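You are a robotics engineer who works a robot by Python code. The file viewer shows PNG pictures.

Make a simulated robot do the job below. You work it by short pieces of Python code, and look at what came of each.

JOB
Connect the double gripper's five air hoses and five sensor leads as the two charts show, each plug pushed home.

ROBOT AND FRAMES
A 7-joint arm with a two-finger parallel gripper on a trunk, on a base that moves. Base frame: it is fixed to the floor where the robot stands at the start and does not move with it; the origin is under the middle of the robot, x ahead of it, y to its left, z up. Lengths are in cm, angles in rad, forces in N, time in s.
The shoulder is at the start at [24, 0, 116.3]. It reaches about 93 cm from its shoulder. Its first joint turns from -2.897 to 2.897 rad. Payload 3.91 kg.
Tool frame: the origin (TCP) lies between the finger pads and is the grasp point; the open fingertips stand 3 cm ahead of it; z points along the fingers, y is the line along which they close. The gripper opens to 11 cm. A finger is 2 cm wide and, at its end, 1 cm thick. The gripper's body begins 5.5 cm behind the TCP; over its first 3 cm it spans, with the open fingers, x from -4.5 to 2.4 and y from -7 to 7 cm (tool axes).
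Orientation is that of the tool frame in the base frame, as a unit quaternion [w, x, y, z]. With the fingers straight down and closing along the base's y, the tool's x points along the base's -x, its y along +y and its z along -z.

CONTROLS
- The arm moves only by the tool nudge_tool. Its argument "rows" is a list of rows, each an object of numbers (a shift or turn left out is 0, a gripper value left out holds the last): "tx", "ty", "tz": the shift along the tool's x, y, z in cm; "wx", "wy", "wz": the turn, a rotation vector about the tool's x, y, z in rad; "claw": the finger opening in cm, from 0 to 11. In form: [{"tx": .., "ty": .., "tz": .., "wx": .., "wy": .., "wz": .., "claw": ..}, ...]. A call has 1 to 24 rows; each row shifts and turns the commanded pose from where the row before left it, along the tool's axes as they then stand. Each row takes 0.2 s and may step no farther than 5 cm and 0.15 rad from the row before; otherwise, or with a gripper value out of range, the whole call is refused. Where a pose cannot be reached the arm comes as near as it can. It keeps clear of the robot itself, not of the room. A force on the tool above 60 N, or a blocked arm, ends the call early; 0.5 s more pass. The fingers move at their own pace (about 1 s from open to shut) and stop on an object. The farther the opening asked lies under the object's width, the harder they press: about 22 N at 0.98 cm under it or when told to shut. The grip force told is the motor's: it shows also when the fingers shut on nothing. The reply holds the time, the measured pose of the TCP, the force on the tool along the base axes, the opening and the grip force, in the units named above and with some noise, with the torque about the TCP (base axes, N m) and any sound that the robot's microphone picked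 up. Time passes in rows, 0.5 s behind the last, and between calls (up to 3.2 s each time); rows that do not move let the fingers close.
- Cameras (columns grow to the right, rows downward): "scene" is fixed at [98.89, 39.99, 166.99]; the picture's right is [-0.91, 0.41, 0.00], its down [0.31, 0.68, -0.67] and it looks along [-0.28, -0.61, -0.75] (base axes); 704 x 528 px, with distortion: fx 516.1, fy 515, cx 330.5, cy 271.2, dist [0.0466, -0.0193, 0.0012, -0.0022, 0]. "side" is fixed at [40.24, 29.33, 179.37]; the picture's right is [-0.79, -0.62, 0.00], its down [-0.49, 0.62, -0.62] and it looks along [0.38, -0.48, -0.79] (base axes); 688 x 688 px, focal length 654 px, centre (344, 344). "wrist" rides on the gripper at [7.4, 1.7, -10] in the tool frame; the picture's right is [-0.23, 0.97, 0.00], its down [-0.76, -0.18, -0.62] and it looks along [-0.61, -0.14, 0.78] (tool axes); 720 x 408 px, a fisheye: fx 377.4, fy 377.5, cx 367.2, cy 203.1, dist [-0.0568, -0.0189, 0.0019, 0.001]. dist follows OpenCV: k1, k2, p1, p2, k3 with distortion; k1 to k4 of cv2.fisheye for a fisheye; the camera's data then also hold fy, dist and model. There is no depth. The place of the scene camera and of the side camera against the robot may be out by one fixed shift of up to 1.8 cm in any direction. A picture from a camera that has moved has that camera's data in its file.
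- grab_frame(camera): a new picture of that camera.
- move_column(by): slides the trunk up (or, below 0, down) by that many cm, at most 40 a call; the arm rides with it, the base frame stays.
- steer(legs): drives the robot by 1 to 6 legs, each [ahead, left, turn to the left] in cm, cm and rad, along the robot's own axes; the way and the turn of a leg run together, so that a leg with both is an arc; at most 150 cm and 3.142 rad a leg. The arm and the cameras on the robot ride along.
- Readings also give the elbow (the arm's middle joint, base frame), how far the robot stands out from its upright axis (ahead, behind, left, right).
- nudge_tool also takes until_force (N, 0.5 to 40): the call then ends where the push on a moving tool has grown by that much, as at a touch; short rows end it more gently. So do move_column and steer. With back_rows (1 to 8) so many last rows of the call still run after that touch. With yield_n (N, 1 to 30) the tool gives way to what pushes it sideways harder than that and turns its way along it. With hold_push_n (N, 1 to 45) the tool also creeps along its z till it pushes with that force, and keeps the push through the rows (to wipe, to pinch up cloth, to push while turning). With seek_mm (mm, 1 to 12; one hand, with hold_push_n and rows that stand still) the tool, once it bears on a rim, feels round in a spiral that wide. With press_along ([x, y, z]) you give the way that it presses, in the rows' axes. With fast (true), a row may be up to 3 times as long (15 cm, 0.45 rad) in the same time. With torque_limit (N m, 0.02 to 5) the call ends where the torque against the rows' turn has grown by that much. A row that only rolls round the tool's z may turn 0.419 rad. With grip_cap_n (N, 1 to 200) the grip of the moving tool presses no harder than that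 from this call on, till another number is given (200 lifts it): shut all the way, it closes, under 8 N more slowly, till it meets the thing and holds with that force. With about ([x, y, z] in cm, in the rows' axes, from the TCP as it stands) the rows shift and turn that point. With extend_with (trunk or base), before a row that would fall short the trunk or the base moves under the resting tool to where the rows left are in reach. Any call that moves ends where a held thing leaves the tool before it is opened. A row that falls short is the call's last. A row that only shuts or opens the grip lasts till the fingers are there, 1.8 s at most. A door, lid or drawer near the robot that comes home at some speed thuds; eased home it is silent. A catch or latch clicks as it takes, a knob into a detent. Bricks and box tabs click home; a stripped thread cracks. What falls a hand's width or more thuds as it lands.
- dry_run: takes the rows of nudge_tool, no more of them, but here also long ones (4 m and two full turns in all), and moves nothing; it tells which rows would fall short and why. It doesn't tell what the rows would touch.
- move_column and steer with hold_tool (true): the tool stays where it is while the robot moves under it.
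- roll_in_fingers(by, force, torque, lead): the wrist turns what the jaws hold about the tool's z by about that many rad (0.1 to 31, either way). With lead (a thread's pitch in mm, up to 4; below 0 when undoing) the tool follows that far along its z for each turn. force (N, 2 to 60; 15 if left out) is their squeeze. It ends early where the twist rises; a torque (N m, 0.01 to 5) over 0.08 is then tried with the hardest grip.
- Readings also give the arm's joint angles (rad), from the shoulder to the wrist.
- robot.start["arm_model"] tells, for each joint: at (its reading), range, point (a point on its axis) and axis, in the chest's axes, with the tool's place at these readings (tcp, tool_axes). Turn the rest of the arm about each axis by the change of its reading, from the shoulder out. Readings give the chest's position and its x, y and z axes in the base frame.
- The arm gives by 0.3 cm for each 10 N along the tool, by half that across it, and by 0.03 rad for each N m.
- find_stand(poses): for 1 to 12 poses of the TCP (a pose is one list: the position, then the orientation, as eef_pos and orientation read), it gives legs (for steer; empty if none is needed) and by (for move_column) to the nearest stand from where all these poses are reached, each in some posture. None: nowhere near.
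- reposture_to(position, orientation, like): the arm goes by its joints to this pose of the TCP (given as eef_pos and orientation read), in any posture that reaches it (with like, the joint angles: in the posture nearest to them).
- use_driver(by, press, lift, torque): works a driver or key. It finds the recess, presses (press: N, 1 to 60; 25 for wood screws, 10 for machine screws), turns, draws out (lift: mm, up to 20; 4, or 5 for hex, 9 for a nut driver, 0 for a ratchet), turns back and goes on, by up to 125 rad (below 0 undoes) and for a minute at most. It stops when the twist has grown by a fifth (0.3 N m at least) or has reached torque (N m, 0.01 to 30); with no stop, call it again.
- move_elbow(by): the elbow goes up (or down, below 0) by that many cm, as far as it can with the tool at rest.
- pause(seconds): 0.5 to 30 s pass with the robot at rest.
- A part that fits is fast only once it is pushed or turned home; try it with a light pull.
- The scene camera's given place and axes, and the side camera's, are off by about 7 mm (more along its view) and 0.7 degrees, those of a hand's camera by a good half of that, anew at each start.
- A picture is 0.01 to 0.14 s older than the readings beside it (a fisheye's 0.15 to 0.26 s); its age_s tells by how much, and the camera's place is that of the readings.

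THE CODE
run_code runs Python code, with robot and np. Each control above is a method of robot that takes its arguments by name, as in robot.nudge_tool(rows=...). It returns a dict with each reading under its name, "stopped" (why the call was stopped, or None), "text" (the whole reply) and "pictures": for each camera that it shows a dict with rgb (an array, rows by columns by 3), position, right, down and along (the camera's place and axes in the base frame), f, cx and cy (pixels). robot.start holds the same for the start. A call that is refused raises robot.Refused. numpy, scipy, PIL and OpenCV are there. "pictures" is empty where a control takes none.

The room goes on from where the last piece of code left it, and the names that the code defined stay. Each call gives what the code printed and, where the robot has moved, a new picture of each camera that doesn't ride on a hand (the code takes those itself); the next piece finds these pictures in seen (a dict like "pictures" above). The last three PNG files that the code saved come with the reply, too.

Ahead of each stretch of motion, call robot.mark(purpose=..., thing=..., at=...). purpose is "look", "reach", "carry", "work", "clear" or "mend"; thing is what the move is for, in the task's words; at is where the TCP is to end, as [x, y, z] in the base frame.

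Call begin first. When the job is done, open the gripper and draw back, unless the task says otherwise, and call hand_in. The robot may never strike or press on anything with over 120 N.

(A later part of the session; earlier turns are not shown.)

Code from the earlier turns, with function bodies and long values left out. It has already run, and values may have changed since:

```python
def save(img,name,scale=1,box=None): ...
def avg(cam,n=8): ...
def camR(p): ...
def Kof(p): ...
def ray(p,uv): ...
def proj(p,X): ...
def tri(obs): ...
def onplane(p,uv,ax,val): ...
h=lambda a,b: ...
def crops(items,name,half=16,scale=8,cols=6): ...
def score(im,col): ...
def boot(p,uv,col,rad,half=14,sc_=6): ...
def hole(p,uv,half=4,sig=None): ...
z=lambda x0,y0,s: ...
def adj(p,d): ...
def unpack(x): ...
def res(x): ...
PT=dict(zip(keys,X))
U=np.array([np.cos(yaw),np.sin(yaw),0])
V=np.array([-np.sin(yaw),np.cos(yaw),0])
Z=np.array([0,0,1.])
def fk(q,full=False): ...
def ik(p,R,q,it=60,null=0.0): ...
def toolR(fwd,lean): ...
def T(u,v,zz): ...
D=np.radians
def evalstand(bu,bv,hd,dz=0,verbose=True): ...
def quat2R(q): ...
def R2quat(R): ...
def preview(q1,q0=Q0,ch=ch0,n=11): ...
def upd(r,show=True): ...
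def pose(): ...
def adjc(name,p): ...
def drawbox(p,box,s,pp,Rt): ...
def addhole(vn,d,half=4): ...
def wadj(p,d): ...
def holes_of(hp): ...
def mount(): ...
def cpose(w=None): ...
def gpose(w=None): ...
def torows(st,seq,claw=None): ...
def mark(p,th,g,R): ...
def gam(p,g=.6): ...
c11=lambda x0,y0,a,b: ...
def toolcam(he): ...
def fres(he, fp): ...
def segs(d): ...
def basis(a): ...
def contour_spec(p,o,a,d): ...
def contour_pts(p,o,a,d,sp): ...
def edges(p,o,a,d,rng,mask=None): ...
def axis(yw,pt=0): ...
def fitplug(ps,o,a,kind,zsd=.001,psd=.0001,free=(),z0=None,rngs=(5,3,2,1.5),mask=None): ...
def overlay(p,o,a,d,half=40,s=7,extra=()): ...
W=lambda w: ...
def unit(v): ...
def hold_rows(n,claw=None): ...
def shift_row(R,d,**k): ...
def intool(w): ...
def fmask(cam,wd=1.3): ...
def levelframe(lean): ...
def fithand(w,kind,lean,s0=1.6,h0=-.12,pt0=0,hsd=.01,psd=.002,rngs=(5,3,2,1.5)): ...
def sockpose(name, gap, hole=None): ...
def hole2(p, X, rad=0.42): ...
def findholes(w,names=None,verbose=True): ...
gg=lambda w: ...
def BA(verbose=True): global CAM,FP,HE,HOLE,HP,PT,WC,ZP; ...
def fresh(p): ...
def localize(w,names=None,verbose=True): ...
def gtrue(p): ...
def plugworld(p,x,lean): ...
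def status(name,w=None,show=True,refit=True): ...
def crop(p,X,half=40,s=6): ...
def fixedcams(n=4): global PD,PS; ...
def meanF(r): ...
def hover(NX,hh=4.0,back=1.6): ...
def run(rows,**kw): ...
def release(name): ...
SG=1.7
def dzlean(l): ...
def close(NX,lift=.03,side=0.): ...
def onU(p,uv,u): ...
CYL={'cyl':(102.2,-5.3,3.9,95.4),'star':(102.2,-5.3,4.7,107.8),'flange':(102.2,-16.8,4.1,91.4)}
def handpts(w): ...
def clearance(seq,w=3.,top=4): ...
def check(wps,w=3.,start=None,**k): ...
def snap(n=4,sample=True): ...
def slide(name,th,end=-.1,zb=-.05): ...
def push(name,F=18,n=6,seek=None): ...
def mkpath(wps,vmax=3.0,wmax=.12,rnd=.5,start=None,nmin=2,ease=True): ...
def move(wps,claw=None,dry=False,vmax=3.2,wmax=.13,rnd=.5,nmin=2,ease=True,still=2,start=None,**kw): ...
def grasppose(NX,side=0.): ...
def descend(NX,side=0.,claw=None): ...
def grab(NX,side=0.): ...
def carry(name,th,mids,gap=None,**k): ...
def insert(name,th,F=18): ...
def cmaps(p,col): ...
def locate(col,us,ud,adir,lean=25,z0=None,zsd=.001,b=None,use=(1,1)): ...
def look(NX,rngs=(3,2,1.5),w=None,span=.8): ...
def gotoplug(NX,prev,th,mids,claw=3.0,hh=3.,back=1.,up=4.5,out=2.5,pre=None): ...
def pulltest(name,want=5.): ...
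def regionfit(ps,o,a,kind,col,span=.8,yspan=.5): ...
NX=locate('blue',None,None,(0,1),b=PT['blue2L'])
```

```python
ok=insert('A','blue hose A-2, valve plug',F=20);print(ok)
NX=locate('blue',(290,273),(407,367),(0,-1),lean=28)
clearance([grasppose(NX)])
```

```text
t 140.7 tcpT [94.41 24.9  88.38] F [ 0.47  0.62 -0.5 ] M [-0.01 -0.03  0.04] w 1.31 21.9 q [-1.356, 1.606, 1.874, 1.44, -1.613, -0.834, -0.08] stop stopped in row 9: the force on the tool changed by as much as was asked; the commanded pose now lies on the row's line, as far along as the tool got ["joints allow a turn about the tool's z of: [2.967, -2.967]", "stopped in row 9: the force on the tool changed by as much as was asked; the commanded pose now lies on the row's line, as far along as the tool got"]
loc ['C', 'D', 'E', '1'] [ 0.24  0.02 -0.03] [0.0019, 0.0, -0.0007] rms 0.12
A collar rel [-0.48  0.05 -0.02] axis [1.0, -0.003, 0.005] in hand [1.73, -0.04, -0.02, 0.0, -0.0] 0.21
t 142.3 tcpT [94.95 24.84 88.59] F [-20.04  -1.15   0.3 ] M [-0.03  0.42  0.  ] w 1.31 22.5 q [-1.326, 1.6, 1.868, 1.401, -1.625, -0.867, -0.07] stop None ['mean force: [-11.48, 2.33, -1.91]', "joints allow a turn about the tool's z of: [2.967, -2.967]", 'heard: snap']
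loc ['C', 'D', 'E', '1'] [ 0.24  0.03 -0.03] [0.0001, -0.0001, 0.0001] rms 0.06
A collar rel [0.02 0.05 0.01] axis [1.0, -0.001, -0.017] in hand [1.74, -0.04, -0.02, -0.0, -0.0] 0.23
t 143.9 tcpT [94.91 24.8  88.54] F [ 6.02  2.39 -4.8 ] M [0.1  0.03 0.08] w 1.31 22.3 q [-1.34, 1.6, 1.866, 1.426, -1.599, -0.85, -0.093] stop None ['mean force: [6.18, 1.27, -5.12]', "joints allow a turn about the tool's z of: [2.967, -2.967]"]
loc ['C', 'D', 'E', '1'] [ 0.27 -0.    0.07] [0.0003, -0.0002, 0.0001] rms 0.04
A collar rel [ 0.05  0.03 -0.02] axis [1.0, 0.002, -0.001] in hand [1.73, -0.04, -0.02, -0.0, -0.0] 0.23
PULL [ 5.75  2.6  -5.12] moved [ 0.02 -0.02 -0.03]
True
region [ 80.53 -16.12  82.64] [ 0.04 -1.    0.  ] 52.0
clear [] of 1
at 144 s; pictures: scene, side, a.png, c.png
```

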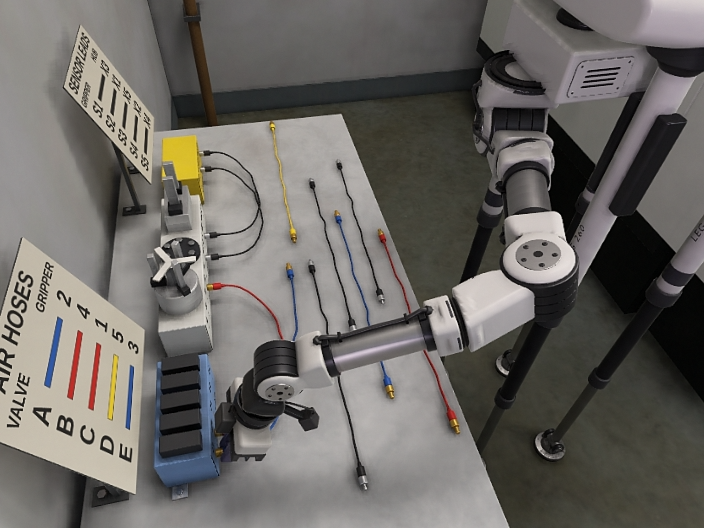

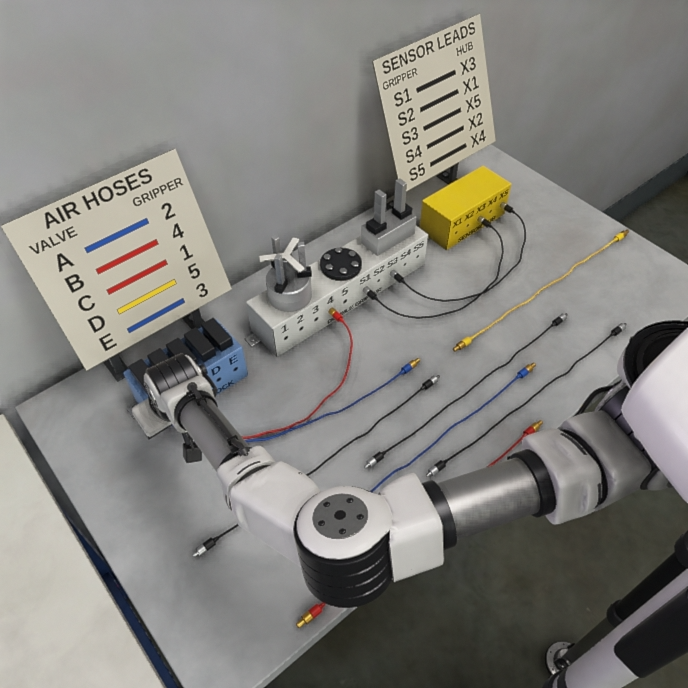

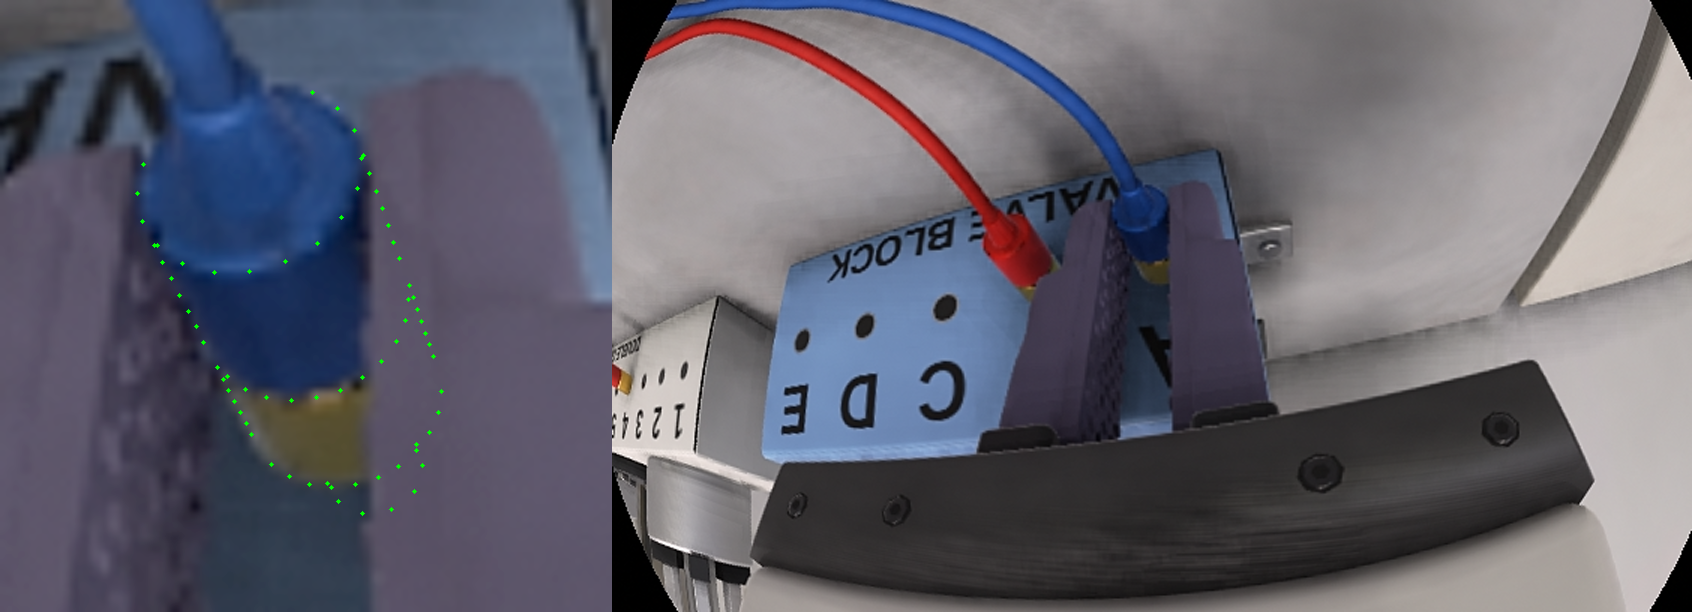

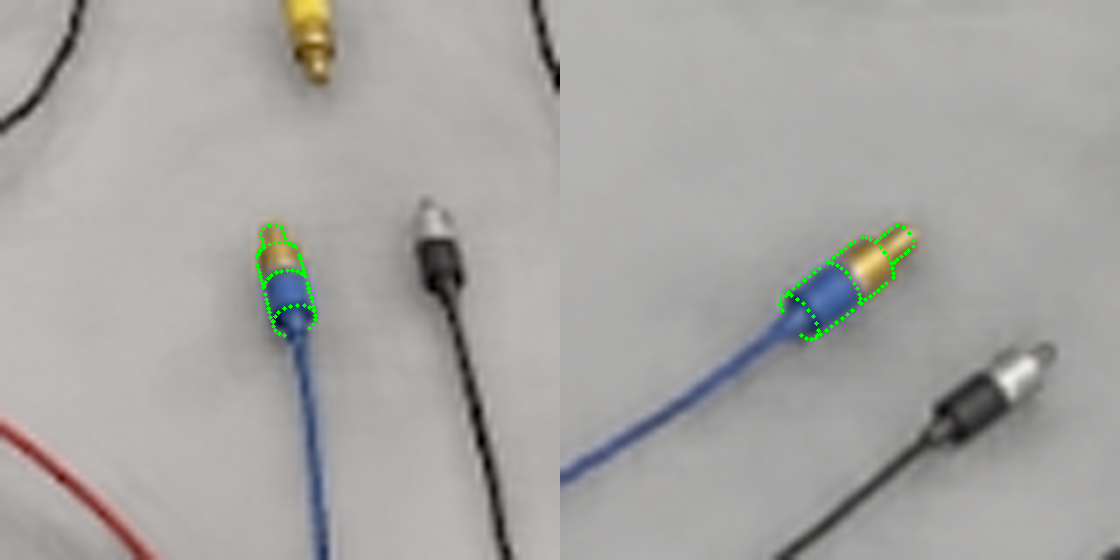

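```python
gotoplug(NX,'blue hose A-2, valve plug','blue hose A-2, gripper plug',[(T(85,8,91),toolR(U-V*.9,D(27)))])
```

```text
clear [((1.54, 0), ('tip', 'valve')), ((2.5, 0), ('finger', 'valve')), ((2.54, 0), ('tip', 'coil')), ((3.5, 0), ('finger', 'coil'))] of 24
21 rows
every row is in reach
t 145.3 tcpT [94.73 24.92 88.58] F [-0.14 -0.75 -0.3 ] M [-0.02 -0.    0.01] w 2.59 0.2 q [-1.34, 1.602, 1.864, 1.424, -1.6, -0.855, -0.093] stop None ['mean force: [0.62, 0.09, -0.86]', "joints allow a turn about the tool's z of: [2.967, -2.967]"]
t 150.0 tcpT [ 80.27 -11.98  87.89] F [0.47 0.21 0.4 ] M [ 0.01  0.02 -0.01] w 3.0 0.1 q [-1.258, 1.511, 1.819, 2.103, -1.738, -1.016, 0.796] stop None ['mean force: [-0.23, -0.03, -0.61]', "joints allow a turn about the tool's z of: [2.094, -4.538]"]
  G [ 80.31 -13.12  85.58] err [-0.11  0.3  -0.06] rot err [-0.003, -0.004, -0.003] 21 rows
loc ['5'] [-0.1  -0.09 -0.06] [0.0, 0.0001, -0.0002] rms 0.01
region [ 80.27 -16.16  82.64] [-0. -1.  0.] 30.8
plug [ 80.32 -16.18  82.64] [ 0.03 -1.    0.  ] 0.41 moved [-0.22 -0.06 -0.  ]
at 150 s; pictures: scene, side, a.png
```

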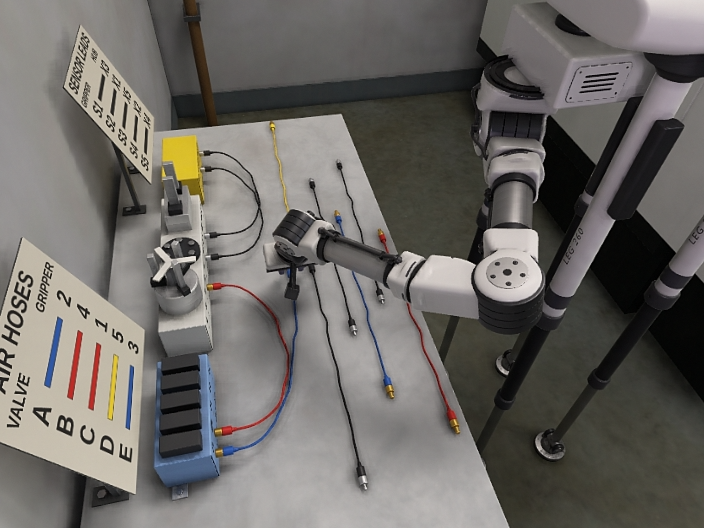

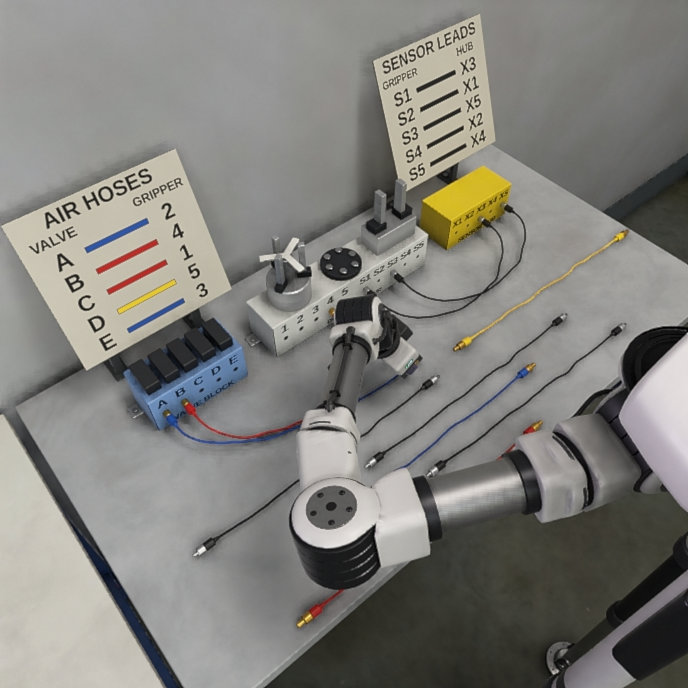

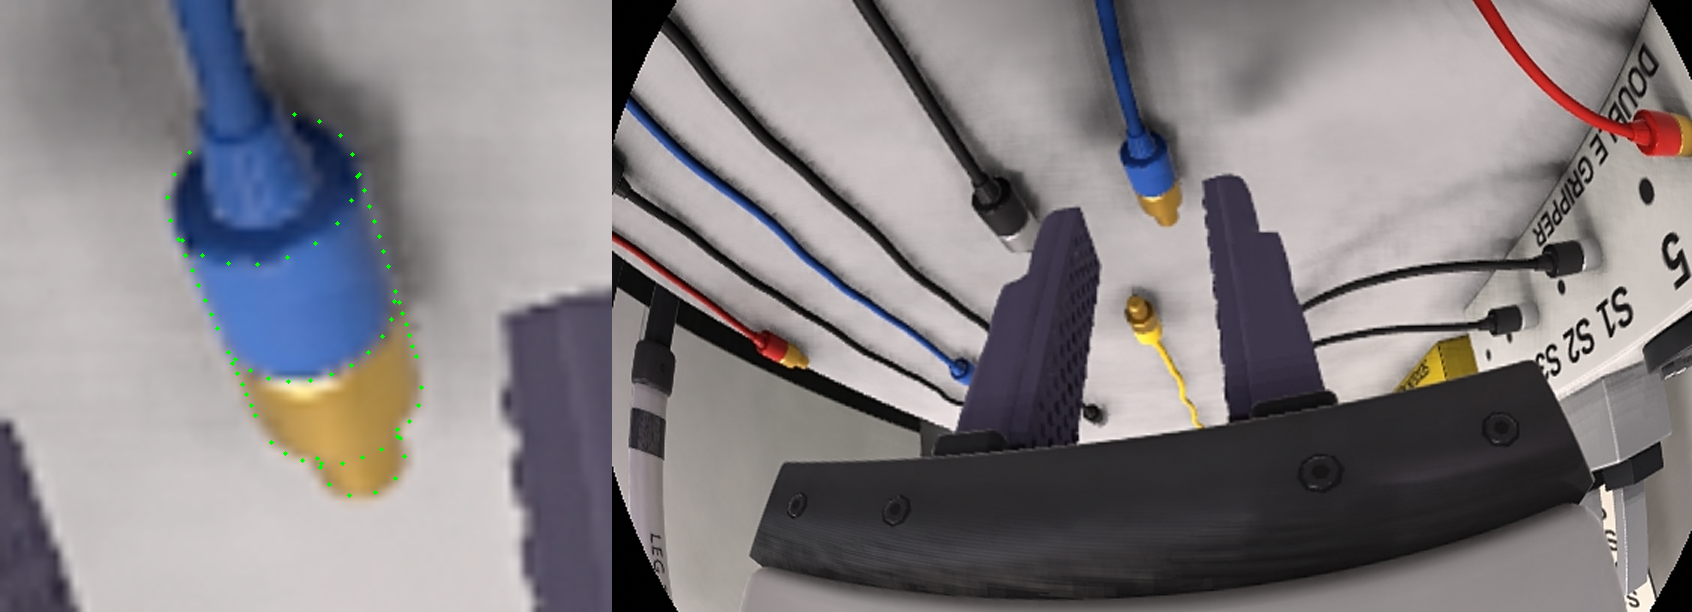

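```python
if grab(NX):
    g,R=gpose();l=NX['lean']
    clearance([sockpose('2',-.1)],2.6)
    ok=carry('2','blue hose A-2, gripper plug',lambda g1,R1:[(g+Z*4+U*1,R),(T(86.5,-8,88.3),toolR(U-.6*V,l)),(g1-U*2.5+Z*.6,R1)])
```

```text
t 152.7 tcpT [ 80.22 -13.36  85.17] F [0.51 0.01 0.1 ] M [0.   0.03 0.  ] w 3.0 0.0 q [-1.22, 1.477, 1.876, 2.08, -1.679, -0.976, 0.782] stop stopped in row 11: the force on the tool changed by as much as was asked; the commanded pose now lies on the row's line, as far along as the tool got ["joints allow a turn about the tool's z of: [2.094, -4.538]", "stopped in row 11: the force on the tool changed by as much as was asked; the commanded pose now lies on the row's line, as far along as the tool got"]
  touch G [ 80.27 -14.53  82.7 ] aim [ 80.27 -14.48  82.66]
t 154.1 tcpT [ 80.22 -13.35  85.17] F [ 0.32 -0.95  0.  ] M [ 0.    0.   -0.01] w 1.28 21.7 q [-1.22, 1.477, 1.876, 2.08, -1.679, -0.976, 0.782] stop None ['mean force: [-0.09, 0.11, 0.31]', "joints allow a turn about the tool's z of: [2.094, -4.538]"]
in hand [ 1.57 -0.03 -0.06  0.   -0.  ] 0.35 G [ 80.27 -14.52  82.71]
clear [((0.0, 0), ('tip', 'star')), ((0.49, 0), ('tip', 'grip')), ((0.79, 0), ('tip', 'cyl')), ((0.9, 0), ('body', 'star'))] of 1
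clear [((2.09, 18), ('tip', 'star')), ((2.59, 18), ('tip', 'grip')), ((2.9, 18), ('tip', 'cyl')), ((3.0, 18), ('body', 'star'))] of 19
18 rows
every row is in reach
t 158.1 tcpT [93.24 -3.86 88.38] F [-0.09  0.39  0.5 ] M [-0.03  0.02  0.01] w 1.28 22.0 q [-1.148, 1.515, 1.792, 1.984, -1.021, -1.094, -0.983] stop None ['mean force: [0.35, -0.17, -0.2]', "joints allow a turn about the tool's z of: [4.538, -2.967]"]
  G [94.65 -3.92 85.9 ] err [ 0.22 -0.24 -0.09] rot err [0.002, 0.003, -0.006] 18 rows
loc ['D', 'E', '1', '5', 'S2'] [ 0.03  0.18 -0.01] [0.0003, -0.0, 0.0001] rms 0.02
2 collar rel [-1.63 -0.06 -0.1 ] axis [1.0, -0.006, -0.003] in hand [1.68, -0.02, -0.06, 0.0, 0.0] 0.3
at 158 s; pictures: scene, side, b.png, a.png
```

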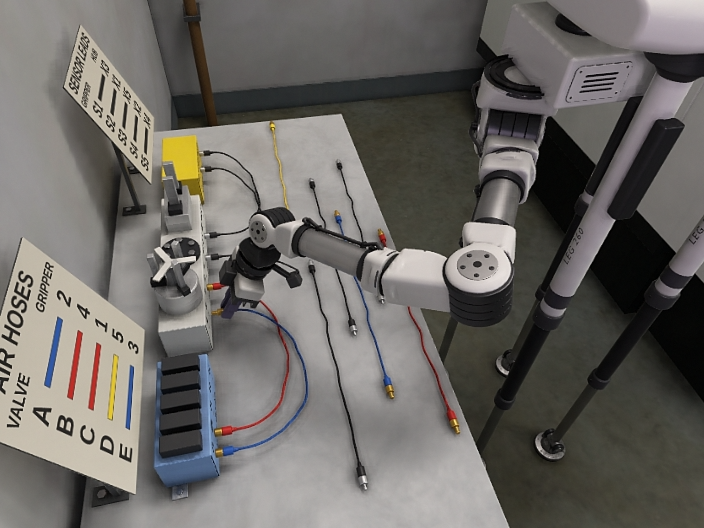

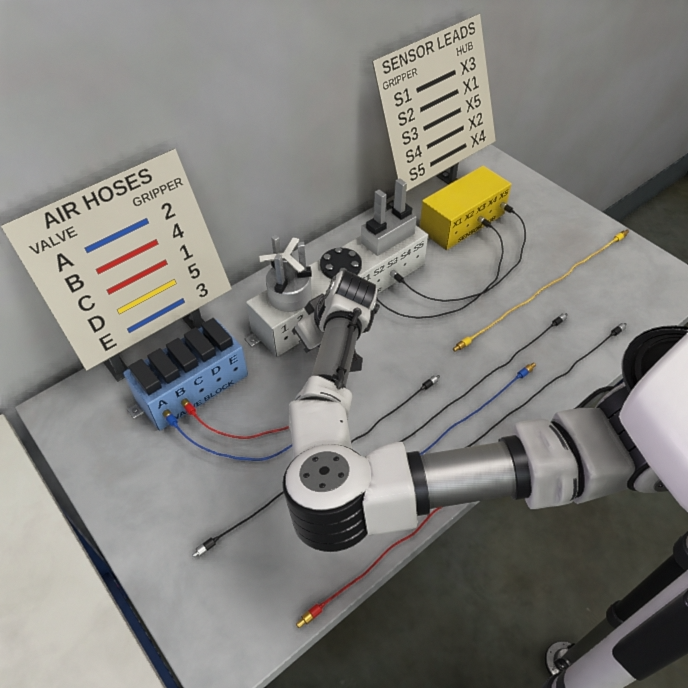

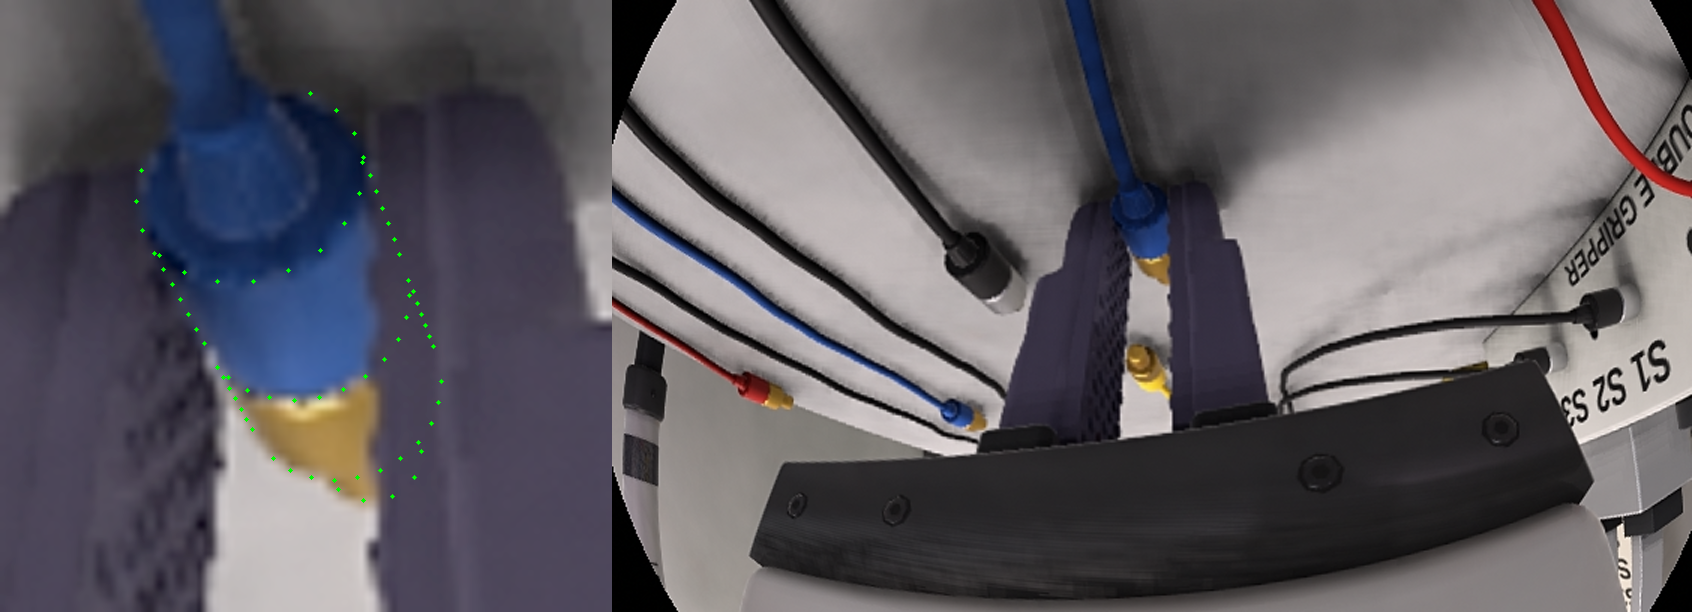

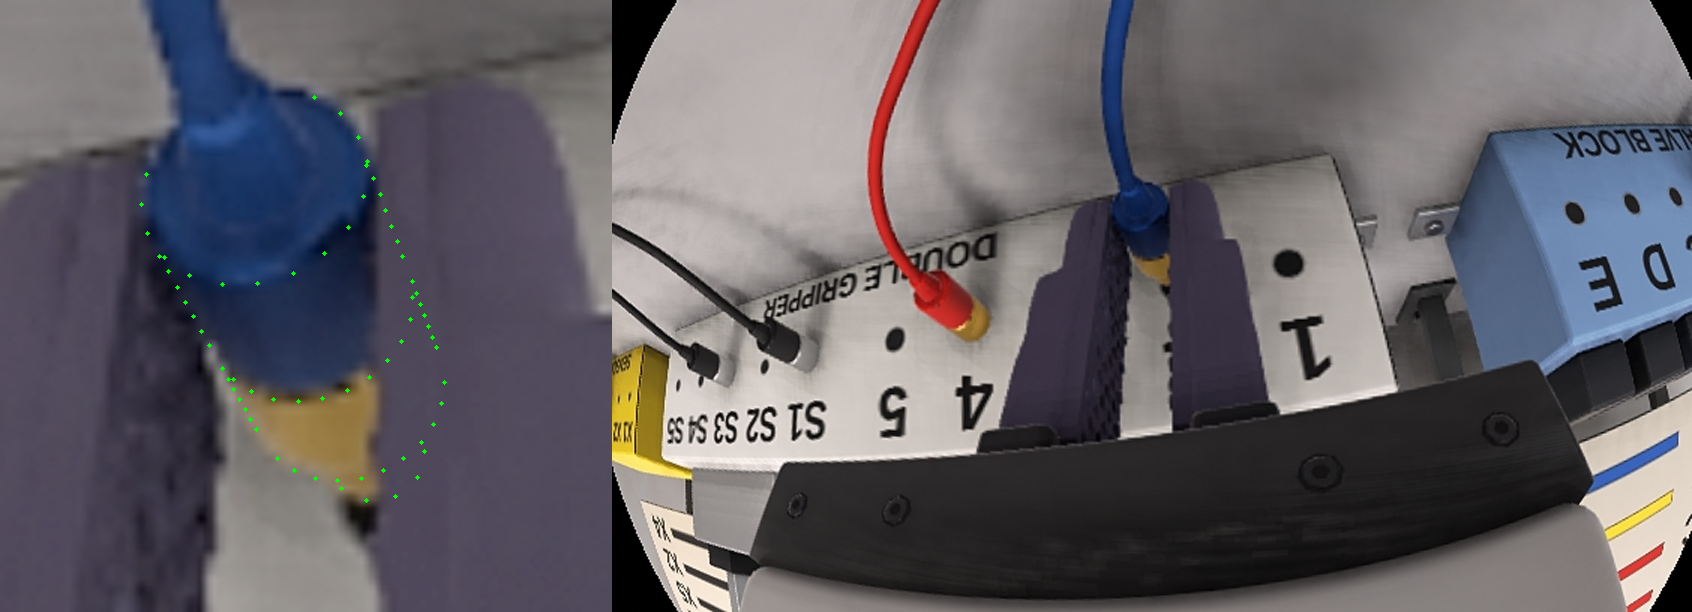

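```python
ok=insert('2','blue hose A-2, gripper plug',F=20);print(ok)
NX=locate('yellow',None,None,(0.03,1),b=PT['yelL'],lean=22)
g,R=gpose()
for l in(25,20,12):
    NX['lean']=D(l);gh,Rh=hover(NX,3,1)
    move([(g+Z*4.5-U*2.5,R),(T(83,-18,91),toolR(U*.7+V,D(l))),(gh+Z*2-NX['a'],Rh),(gh,Rh),grasppose(NX)],dry=True)
```

```text
t 160.5 tcpT [94.36 -3.67 88.37] F [-0.51  0.91  1.3 ] M [ 0.   -0.06  0.03] w 1.28 22.6 q [-1.129, 1.504, 1.784, 1.95, -1.016, -1.091, -0.977] stop stopped in row 9: the force on the tool changed by as much as was asked; the commanded pose now lies on the row's line, as far along as the tool got ["joints allow a turn about the tool's z of: [4.363, -2.967]", "stopped in row 9: the force on the tool changed by as much as was asked; the commanded pose now lies on the row's line, as far along as the tool got"]
loc ['D', 'E', '1', '5', 'S2'] [0.22 0.02 0.11] [0.0006, -0.0002, -0.0025] rms 0.06
2 collar rel [-0.46  0.01 -0.03] axis [1.0, 0.004, 0.007] in hand [1.57, -0.06, -0.06, -0.0, -0.0] 0.36
t 161.9 tcpT [94.98 -3.71 88.35] F [-18.01   4.84   3.3 ] M [0.09 0.29 0.09] w 1.28 21.5 q [-1.108, 1.503, 1.775, 1.916, -1.038, -1.103, -0.96] stop None ['mean force: [-9.31, 5.34, 3.5]', "joints allow a turn about the tool's z of: [4.363, -2.967]", 'heard: snap']
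loc ['D', 'E', '1', '5', 'S2'] [ 0.22  0.03 -0.04] [-0.0019, -0.0001, -0.0005] rms 0.05
2 collar rel [ 0.13 -0.   -0.03] axis [1.0, 0.007, -0.008] in hand [1.64, -0.06, -0.06, -0.01, 0.0] 0.3
t 163.4 tcpT [94.91 -3.72 88.44] F [6.74 3.27 3.6 ] M [ 0.08 -0.28  0.14] w 1.28 22.2 q [-1.121, 1.497, 1.777, 1.934, -1.011, -1.096, -0.969] stop None ['mean force: [7.04, 1.69, 3.27]', "joints allow a turn about the tool's z of: [4.363, -2.967]"]
loc ['D', 'E', '1', '5', 'S2'] [ 0.18  0.03 -0.09] [0.0006, 0.0, -0.0005] rms 0.02
2 collar rel [ 0.12 -0.   -0.04] axis [1.0, 0.002, 0.011] in hand [1.63, -0.05, -0.06, -0.0, -0.0] 0.29
PULL [6.49 3.2  3.27] moved [-0.01  0.   -0.01]
True
region [ 77.97 -24.88  82.64] [0.03 1.   0.  ] 23.9
21 rows
every row is in reach
22 rows
every row is in reach
22 rows
every row is in reach
at 163 s; pictures: scene, side, a.png, c.png
```

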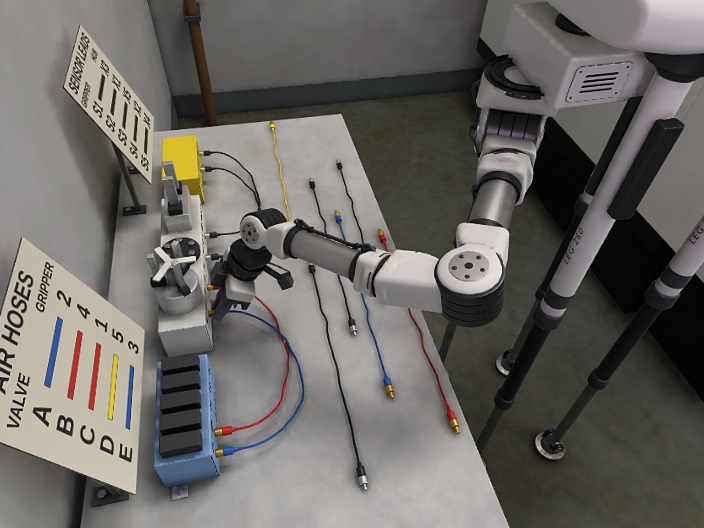

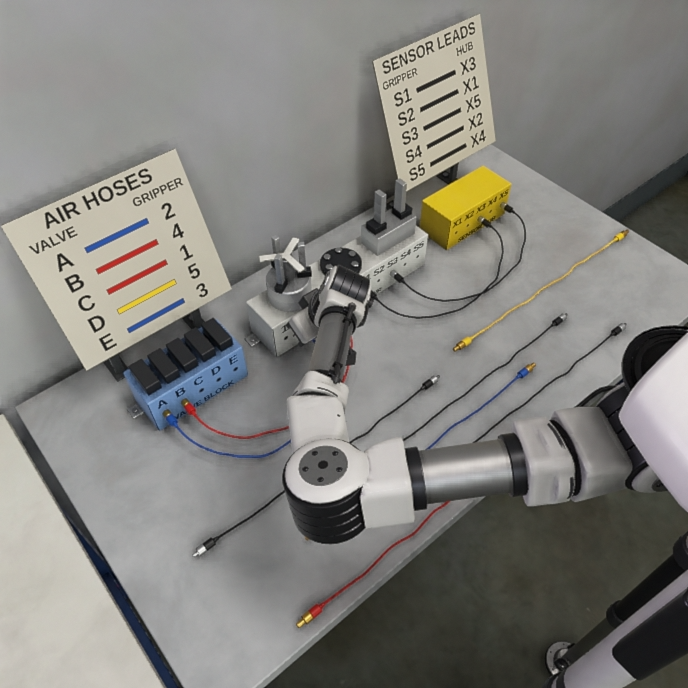

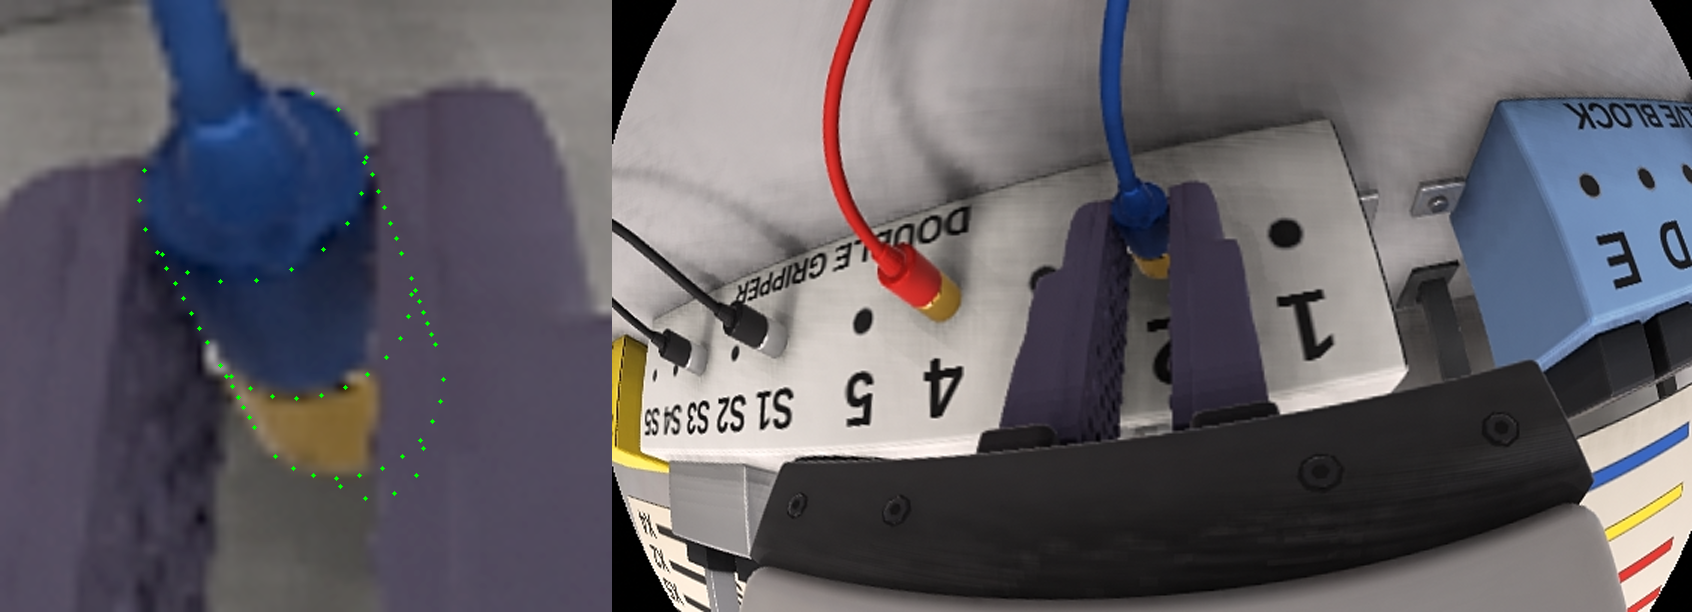

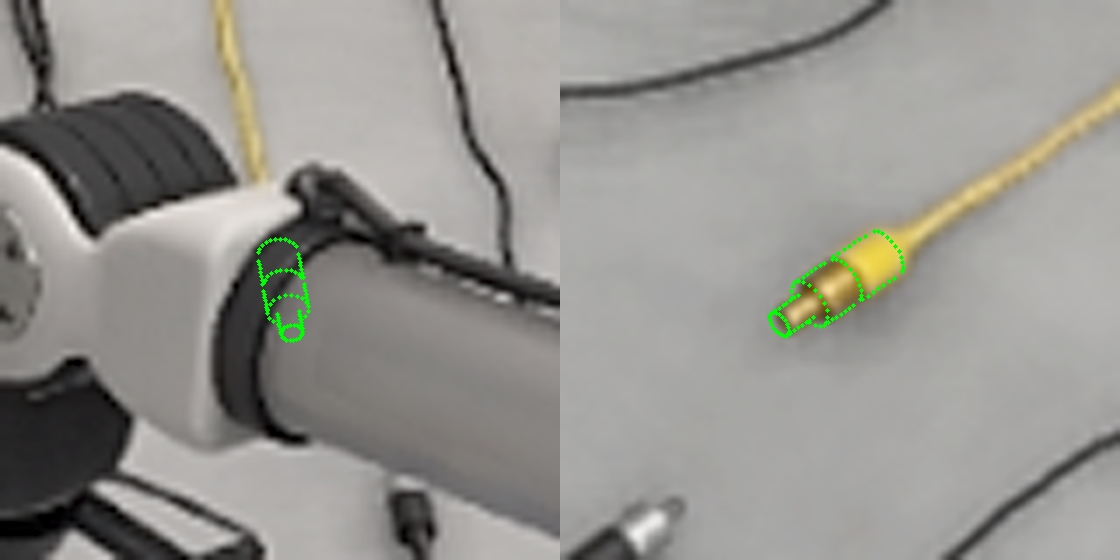

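```python
NX['lean']=D(15);CYL['star']=(102.2,-5.3,4.0,107.8)
gotoplug(NX,'blue hose A-2, gripper plug','yellow hose D-5, valve plug',[(T(84,-17,91),toolR(U*.8+V,D(19)))])
```

```text
clear [((1.29, 0), ('tip', 'grip')), ((1.5, 0), ('tip', 'star')), ((1.6, 0), ('tip', 'cyl')), ((2.4, 0), ('finger', 'grip'))] of 22
21 rows
every row is in reach
t 165.1 tcpT [94.9  -3.73 88.44] F [0.44 0.31 0.8 ] M [ 0.   -0.02  0.02] w 2.62 0.0 q [-1.121, 1.496, 1.777, 1.934, -1.009, -1.096, -0.97] stop None ['mean force: [0.41, 0.48, 0.39]', "joints allow a turn about the tool's z of: [4.363, -2.967]"]
t 170.4 tcpT [ 77.63 -28.46  88.38] F [1.21 0.07 0.1 ] M [-0.01  0.02 -0.01] w 2.97 0.0 q [-0.14, 2.147, 2.307, 2.0, -1.936, -0.997, -3.012] stop None ['mean force: [0.01, 0.3, -0.27]', "joints allow a turn about the tool's z of: [6.109, 0.0]"]
  G [ 77.71 -27.7   85.66] err [-0.18 -0.13  0.02] rot err [-0.003, 0.01, -0.002] 20 rows
loc ['S2', 'S4', 'S5'] [-0.01  0.05  0.06] [-0.0004, -0.0001, 0.0003] rms 0.06
region [ 77.99 -25.09  82.64] [0.05 1.   0.  ] 19.2
plug [ 77.93 -25.03  82.64] [ 0.01  1.   -0.  ] 0.44 moved [-0.05 -0.15 -0.  ]
at 170 s; pictures: scene, side, a.png
```

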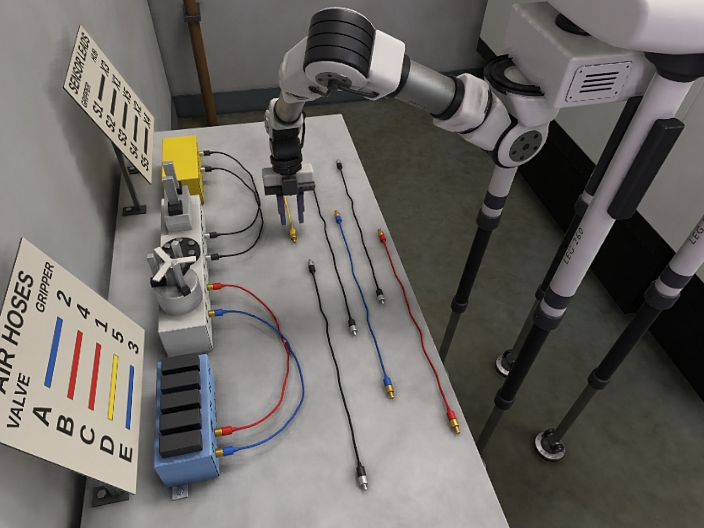

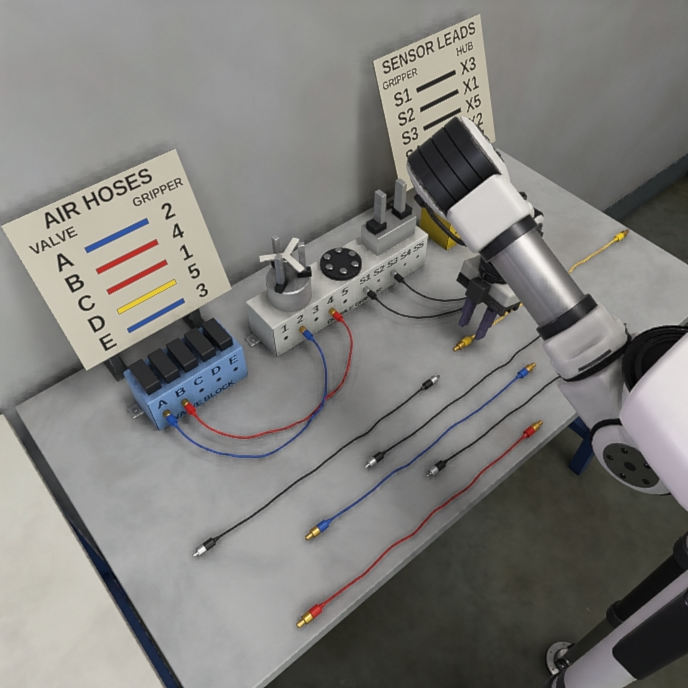

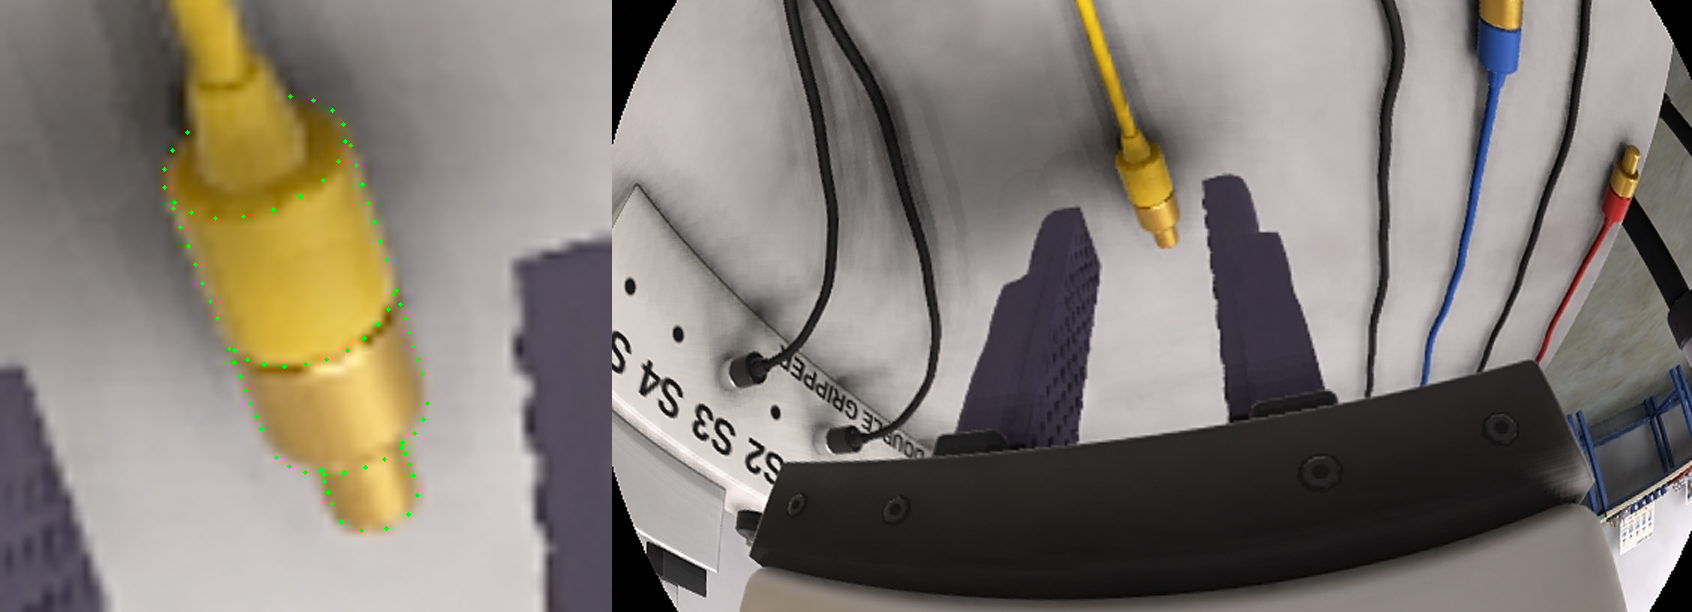

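```python
c0=NX['o']-SG*NX['a'];NX['a']=unit(T(.08,1,0));NX['o']=c0+SG*NX['a']
if move([grasppose(NX)],dry=True) and grab(NX):
    g,R=gpose();l=NX['lean']
    ok=carry('D','yellow hose D-5, valve plug',lambda g1,R1:[(g+Z*4+V*3+U*.5,toolR(V+.15*U,l)),(T(79,0,88.3),toolR(V+.3*U,l)),(T(82.5,15,88.8),toolR(V*.6+U,l)),(g1-U*2.5+Z*1.0,R1)])
```

```text
2 rows
every row is in reach
t 173.5 tcpT [ 77.89 -27.4   85.18] F [0.84 0.81 0.2 ] M [0.01 0.   0.03] w 2.97 0.0 q [-0.072, 2.136, 2.433, 2.004, -1.895, -0.888, -3.004] stop stopped in row 13: the force on the tool changed by as much as was asked; the commanded pose now lies on the row's line, as far along as the tool got ["joints allow a turn about the tool's z of: [5.934, 0.0]", "stopped in row 13: the force on the tool changed by as much as was asked; the commanded pose now lies on the row's line, as far along as the tool got"]
  touch G [ 77.79 -26.67  82.47] aim [ 77.9  -26.73  82.47]
t 175.0 tcpT [ 77.9  -27.4   85.17] F [ 0.16  0.65 -0.2 ] M [0.02 0.01 0.  ] w 1.33 22.5 q [-0.072, 2.136, 2.433, 2.004, -1.895, -0.888, -3.004] stop None ['mean force: [0.21, 0.05, 0.2]', "joints allow a turn about the tool's z of: [5.934, 0.0]"]
in hand [ 1.76 -0.08  0.13 -0.02 -0.  ] 0.48 G [ 77.79 -26.67  82.47]
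clear [((2.75, 26), ('tip', 'valve')), ((3.24, 26), ('body', 'coil')), ((3.3, 26), ('finger', 'valve')), ((3.75, 26), ('tip', 'coil'))] of 27
22 rows
every row is in reach
t 179.9 tcpT [93.61 14.2  88.71] F [0.11 0.43 0.1 ] M [ 0.01 -0.01  0.01] w 1.33 21.6 q [-1.244, 1.677, 1.878, 1.616, -1.559, -1.011, -0.38] stop None ['mean force: [-0.12, 0.03, -0.31]', "joints allow a turn about the tool's z of: [3.316, -2.618]"]
  G [94.54 14.17 85.95] err [ 0.3  -0.16  0.15] rot err [0.005, -0.008, -0.005] 22 rows
loc ['C', '1', '3'] [ 0.11 -0.02 -0.01] [0.0002, -0.0001, -0.0002] rms 0.03
D collar rel [-1.63 -0.2   0.15] axis [1.0, -0.005, 0.008] in hand [1.73, -0.02, 0.13, 0.0, -0.0] 0.25
at 180 s; pictures: scene, side, b.png, a.png
```

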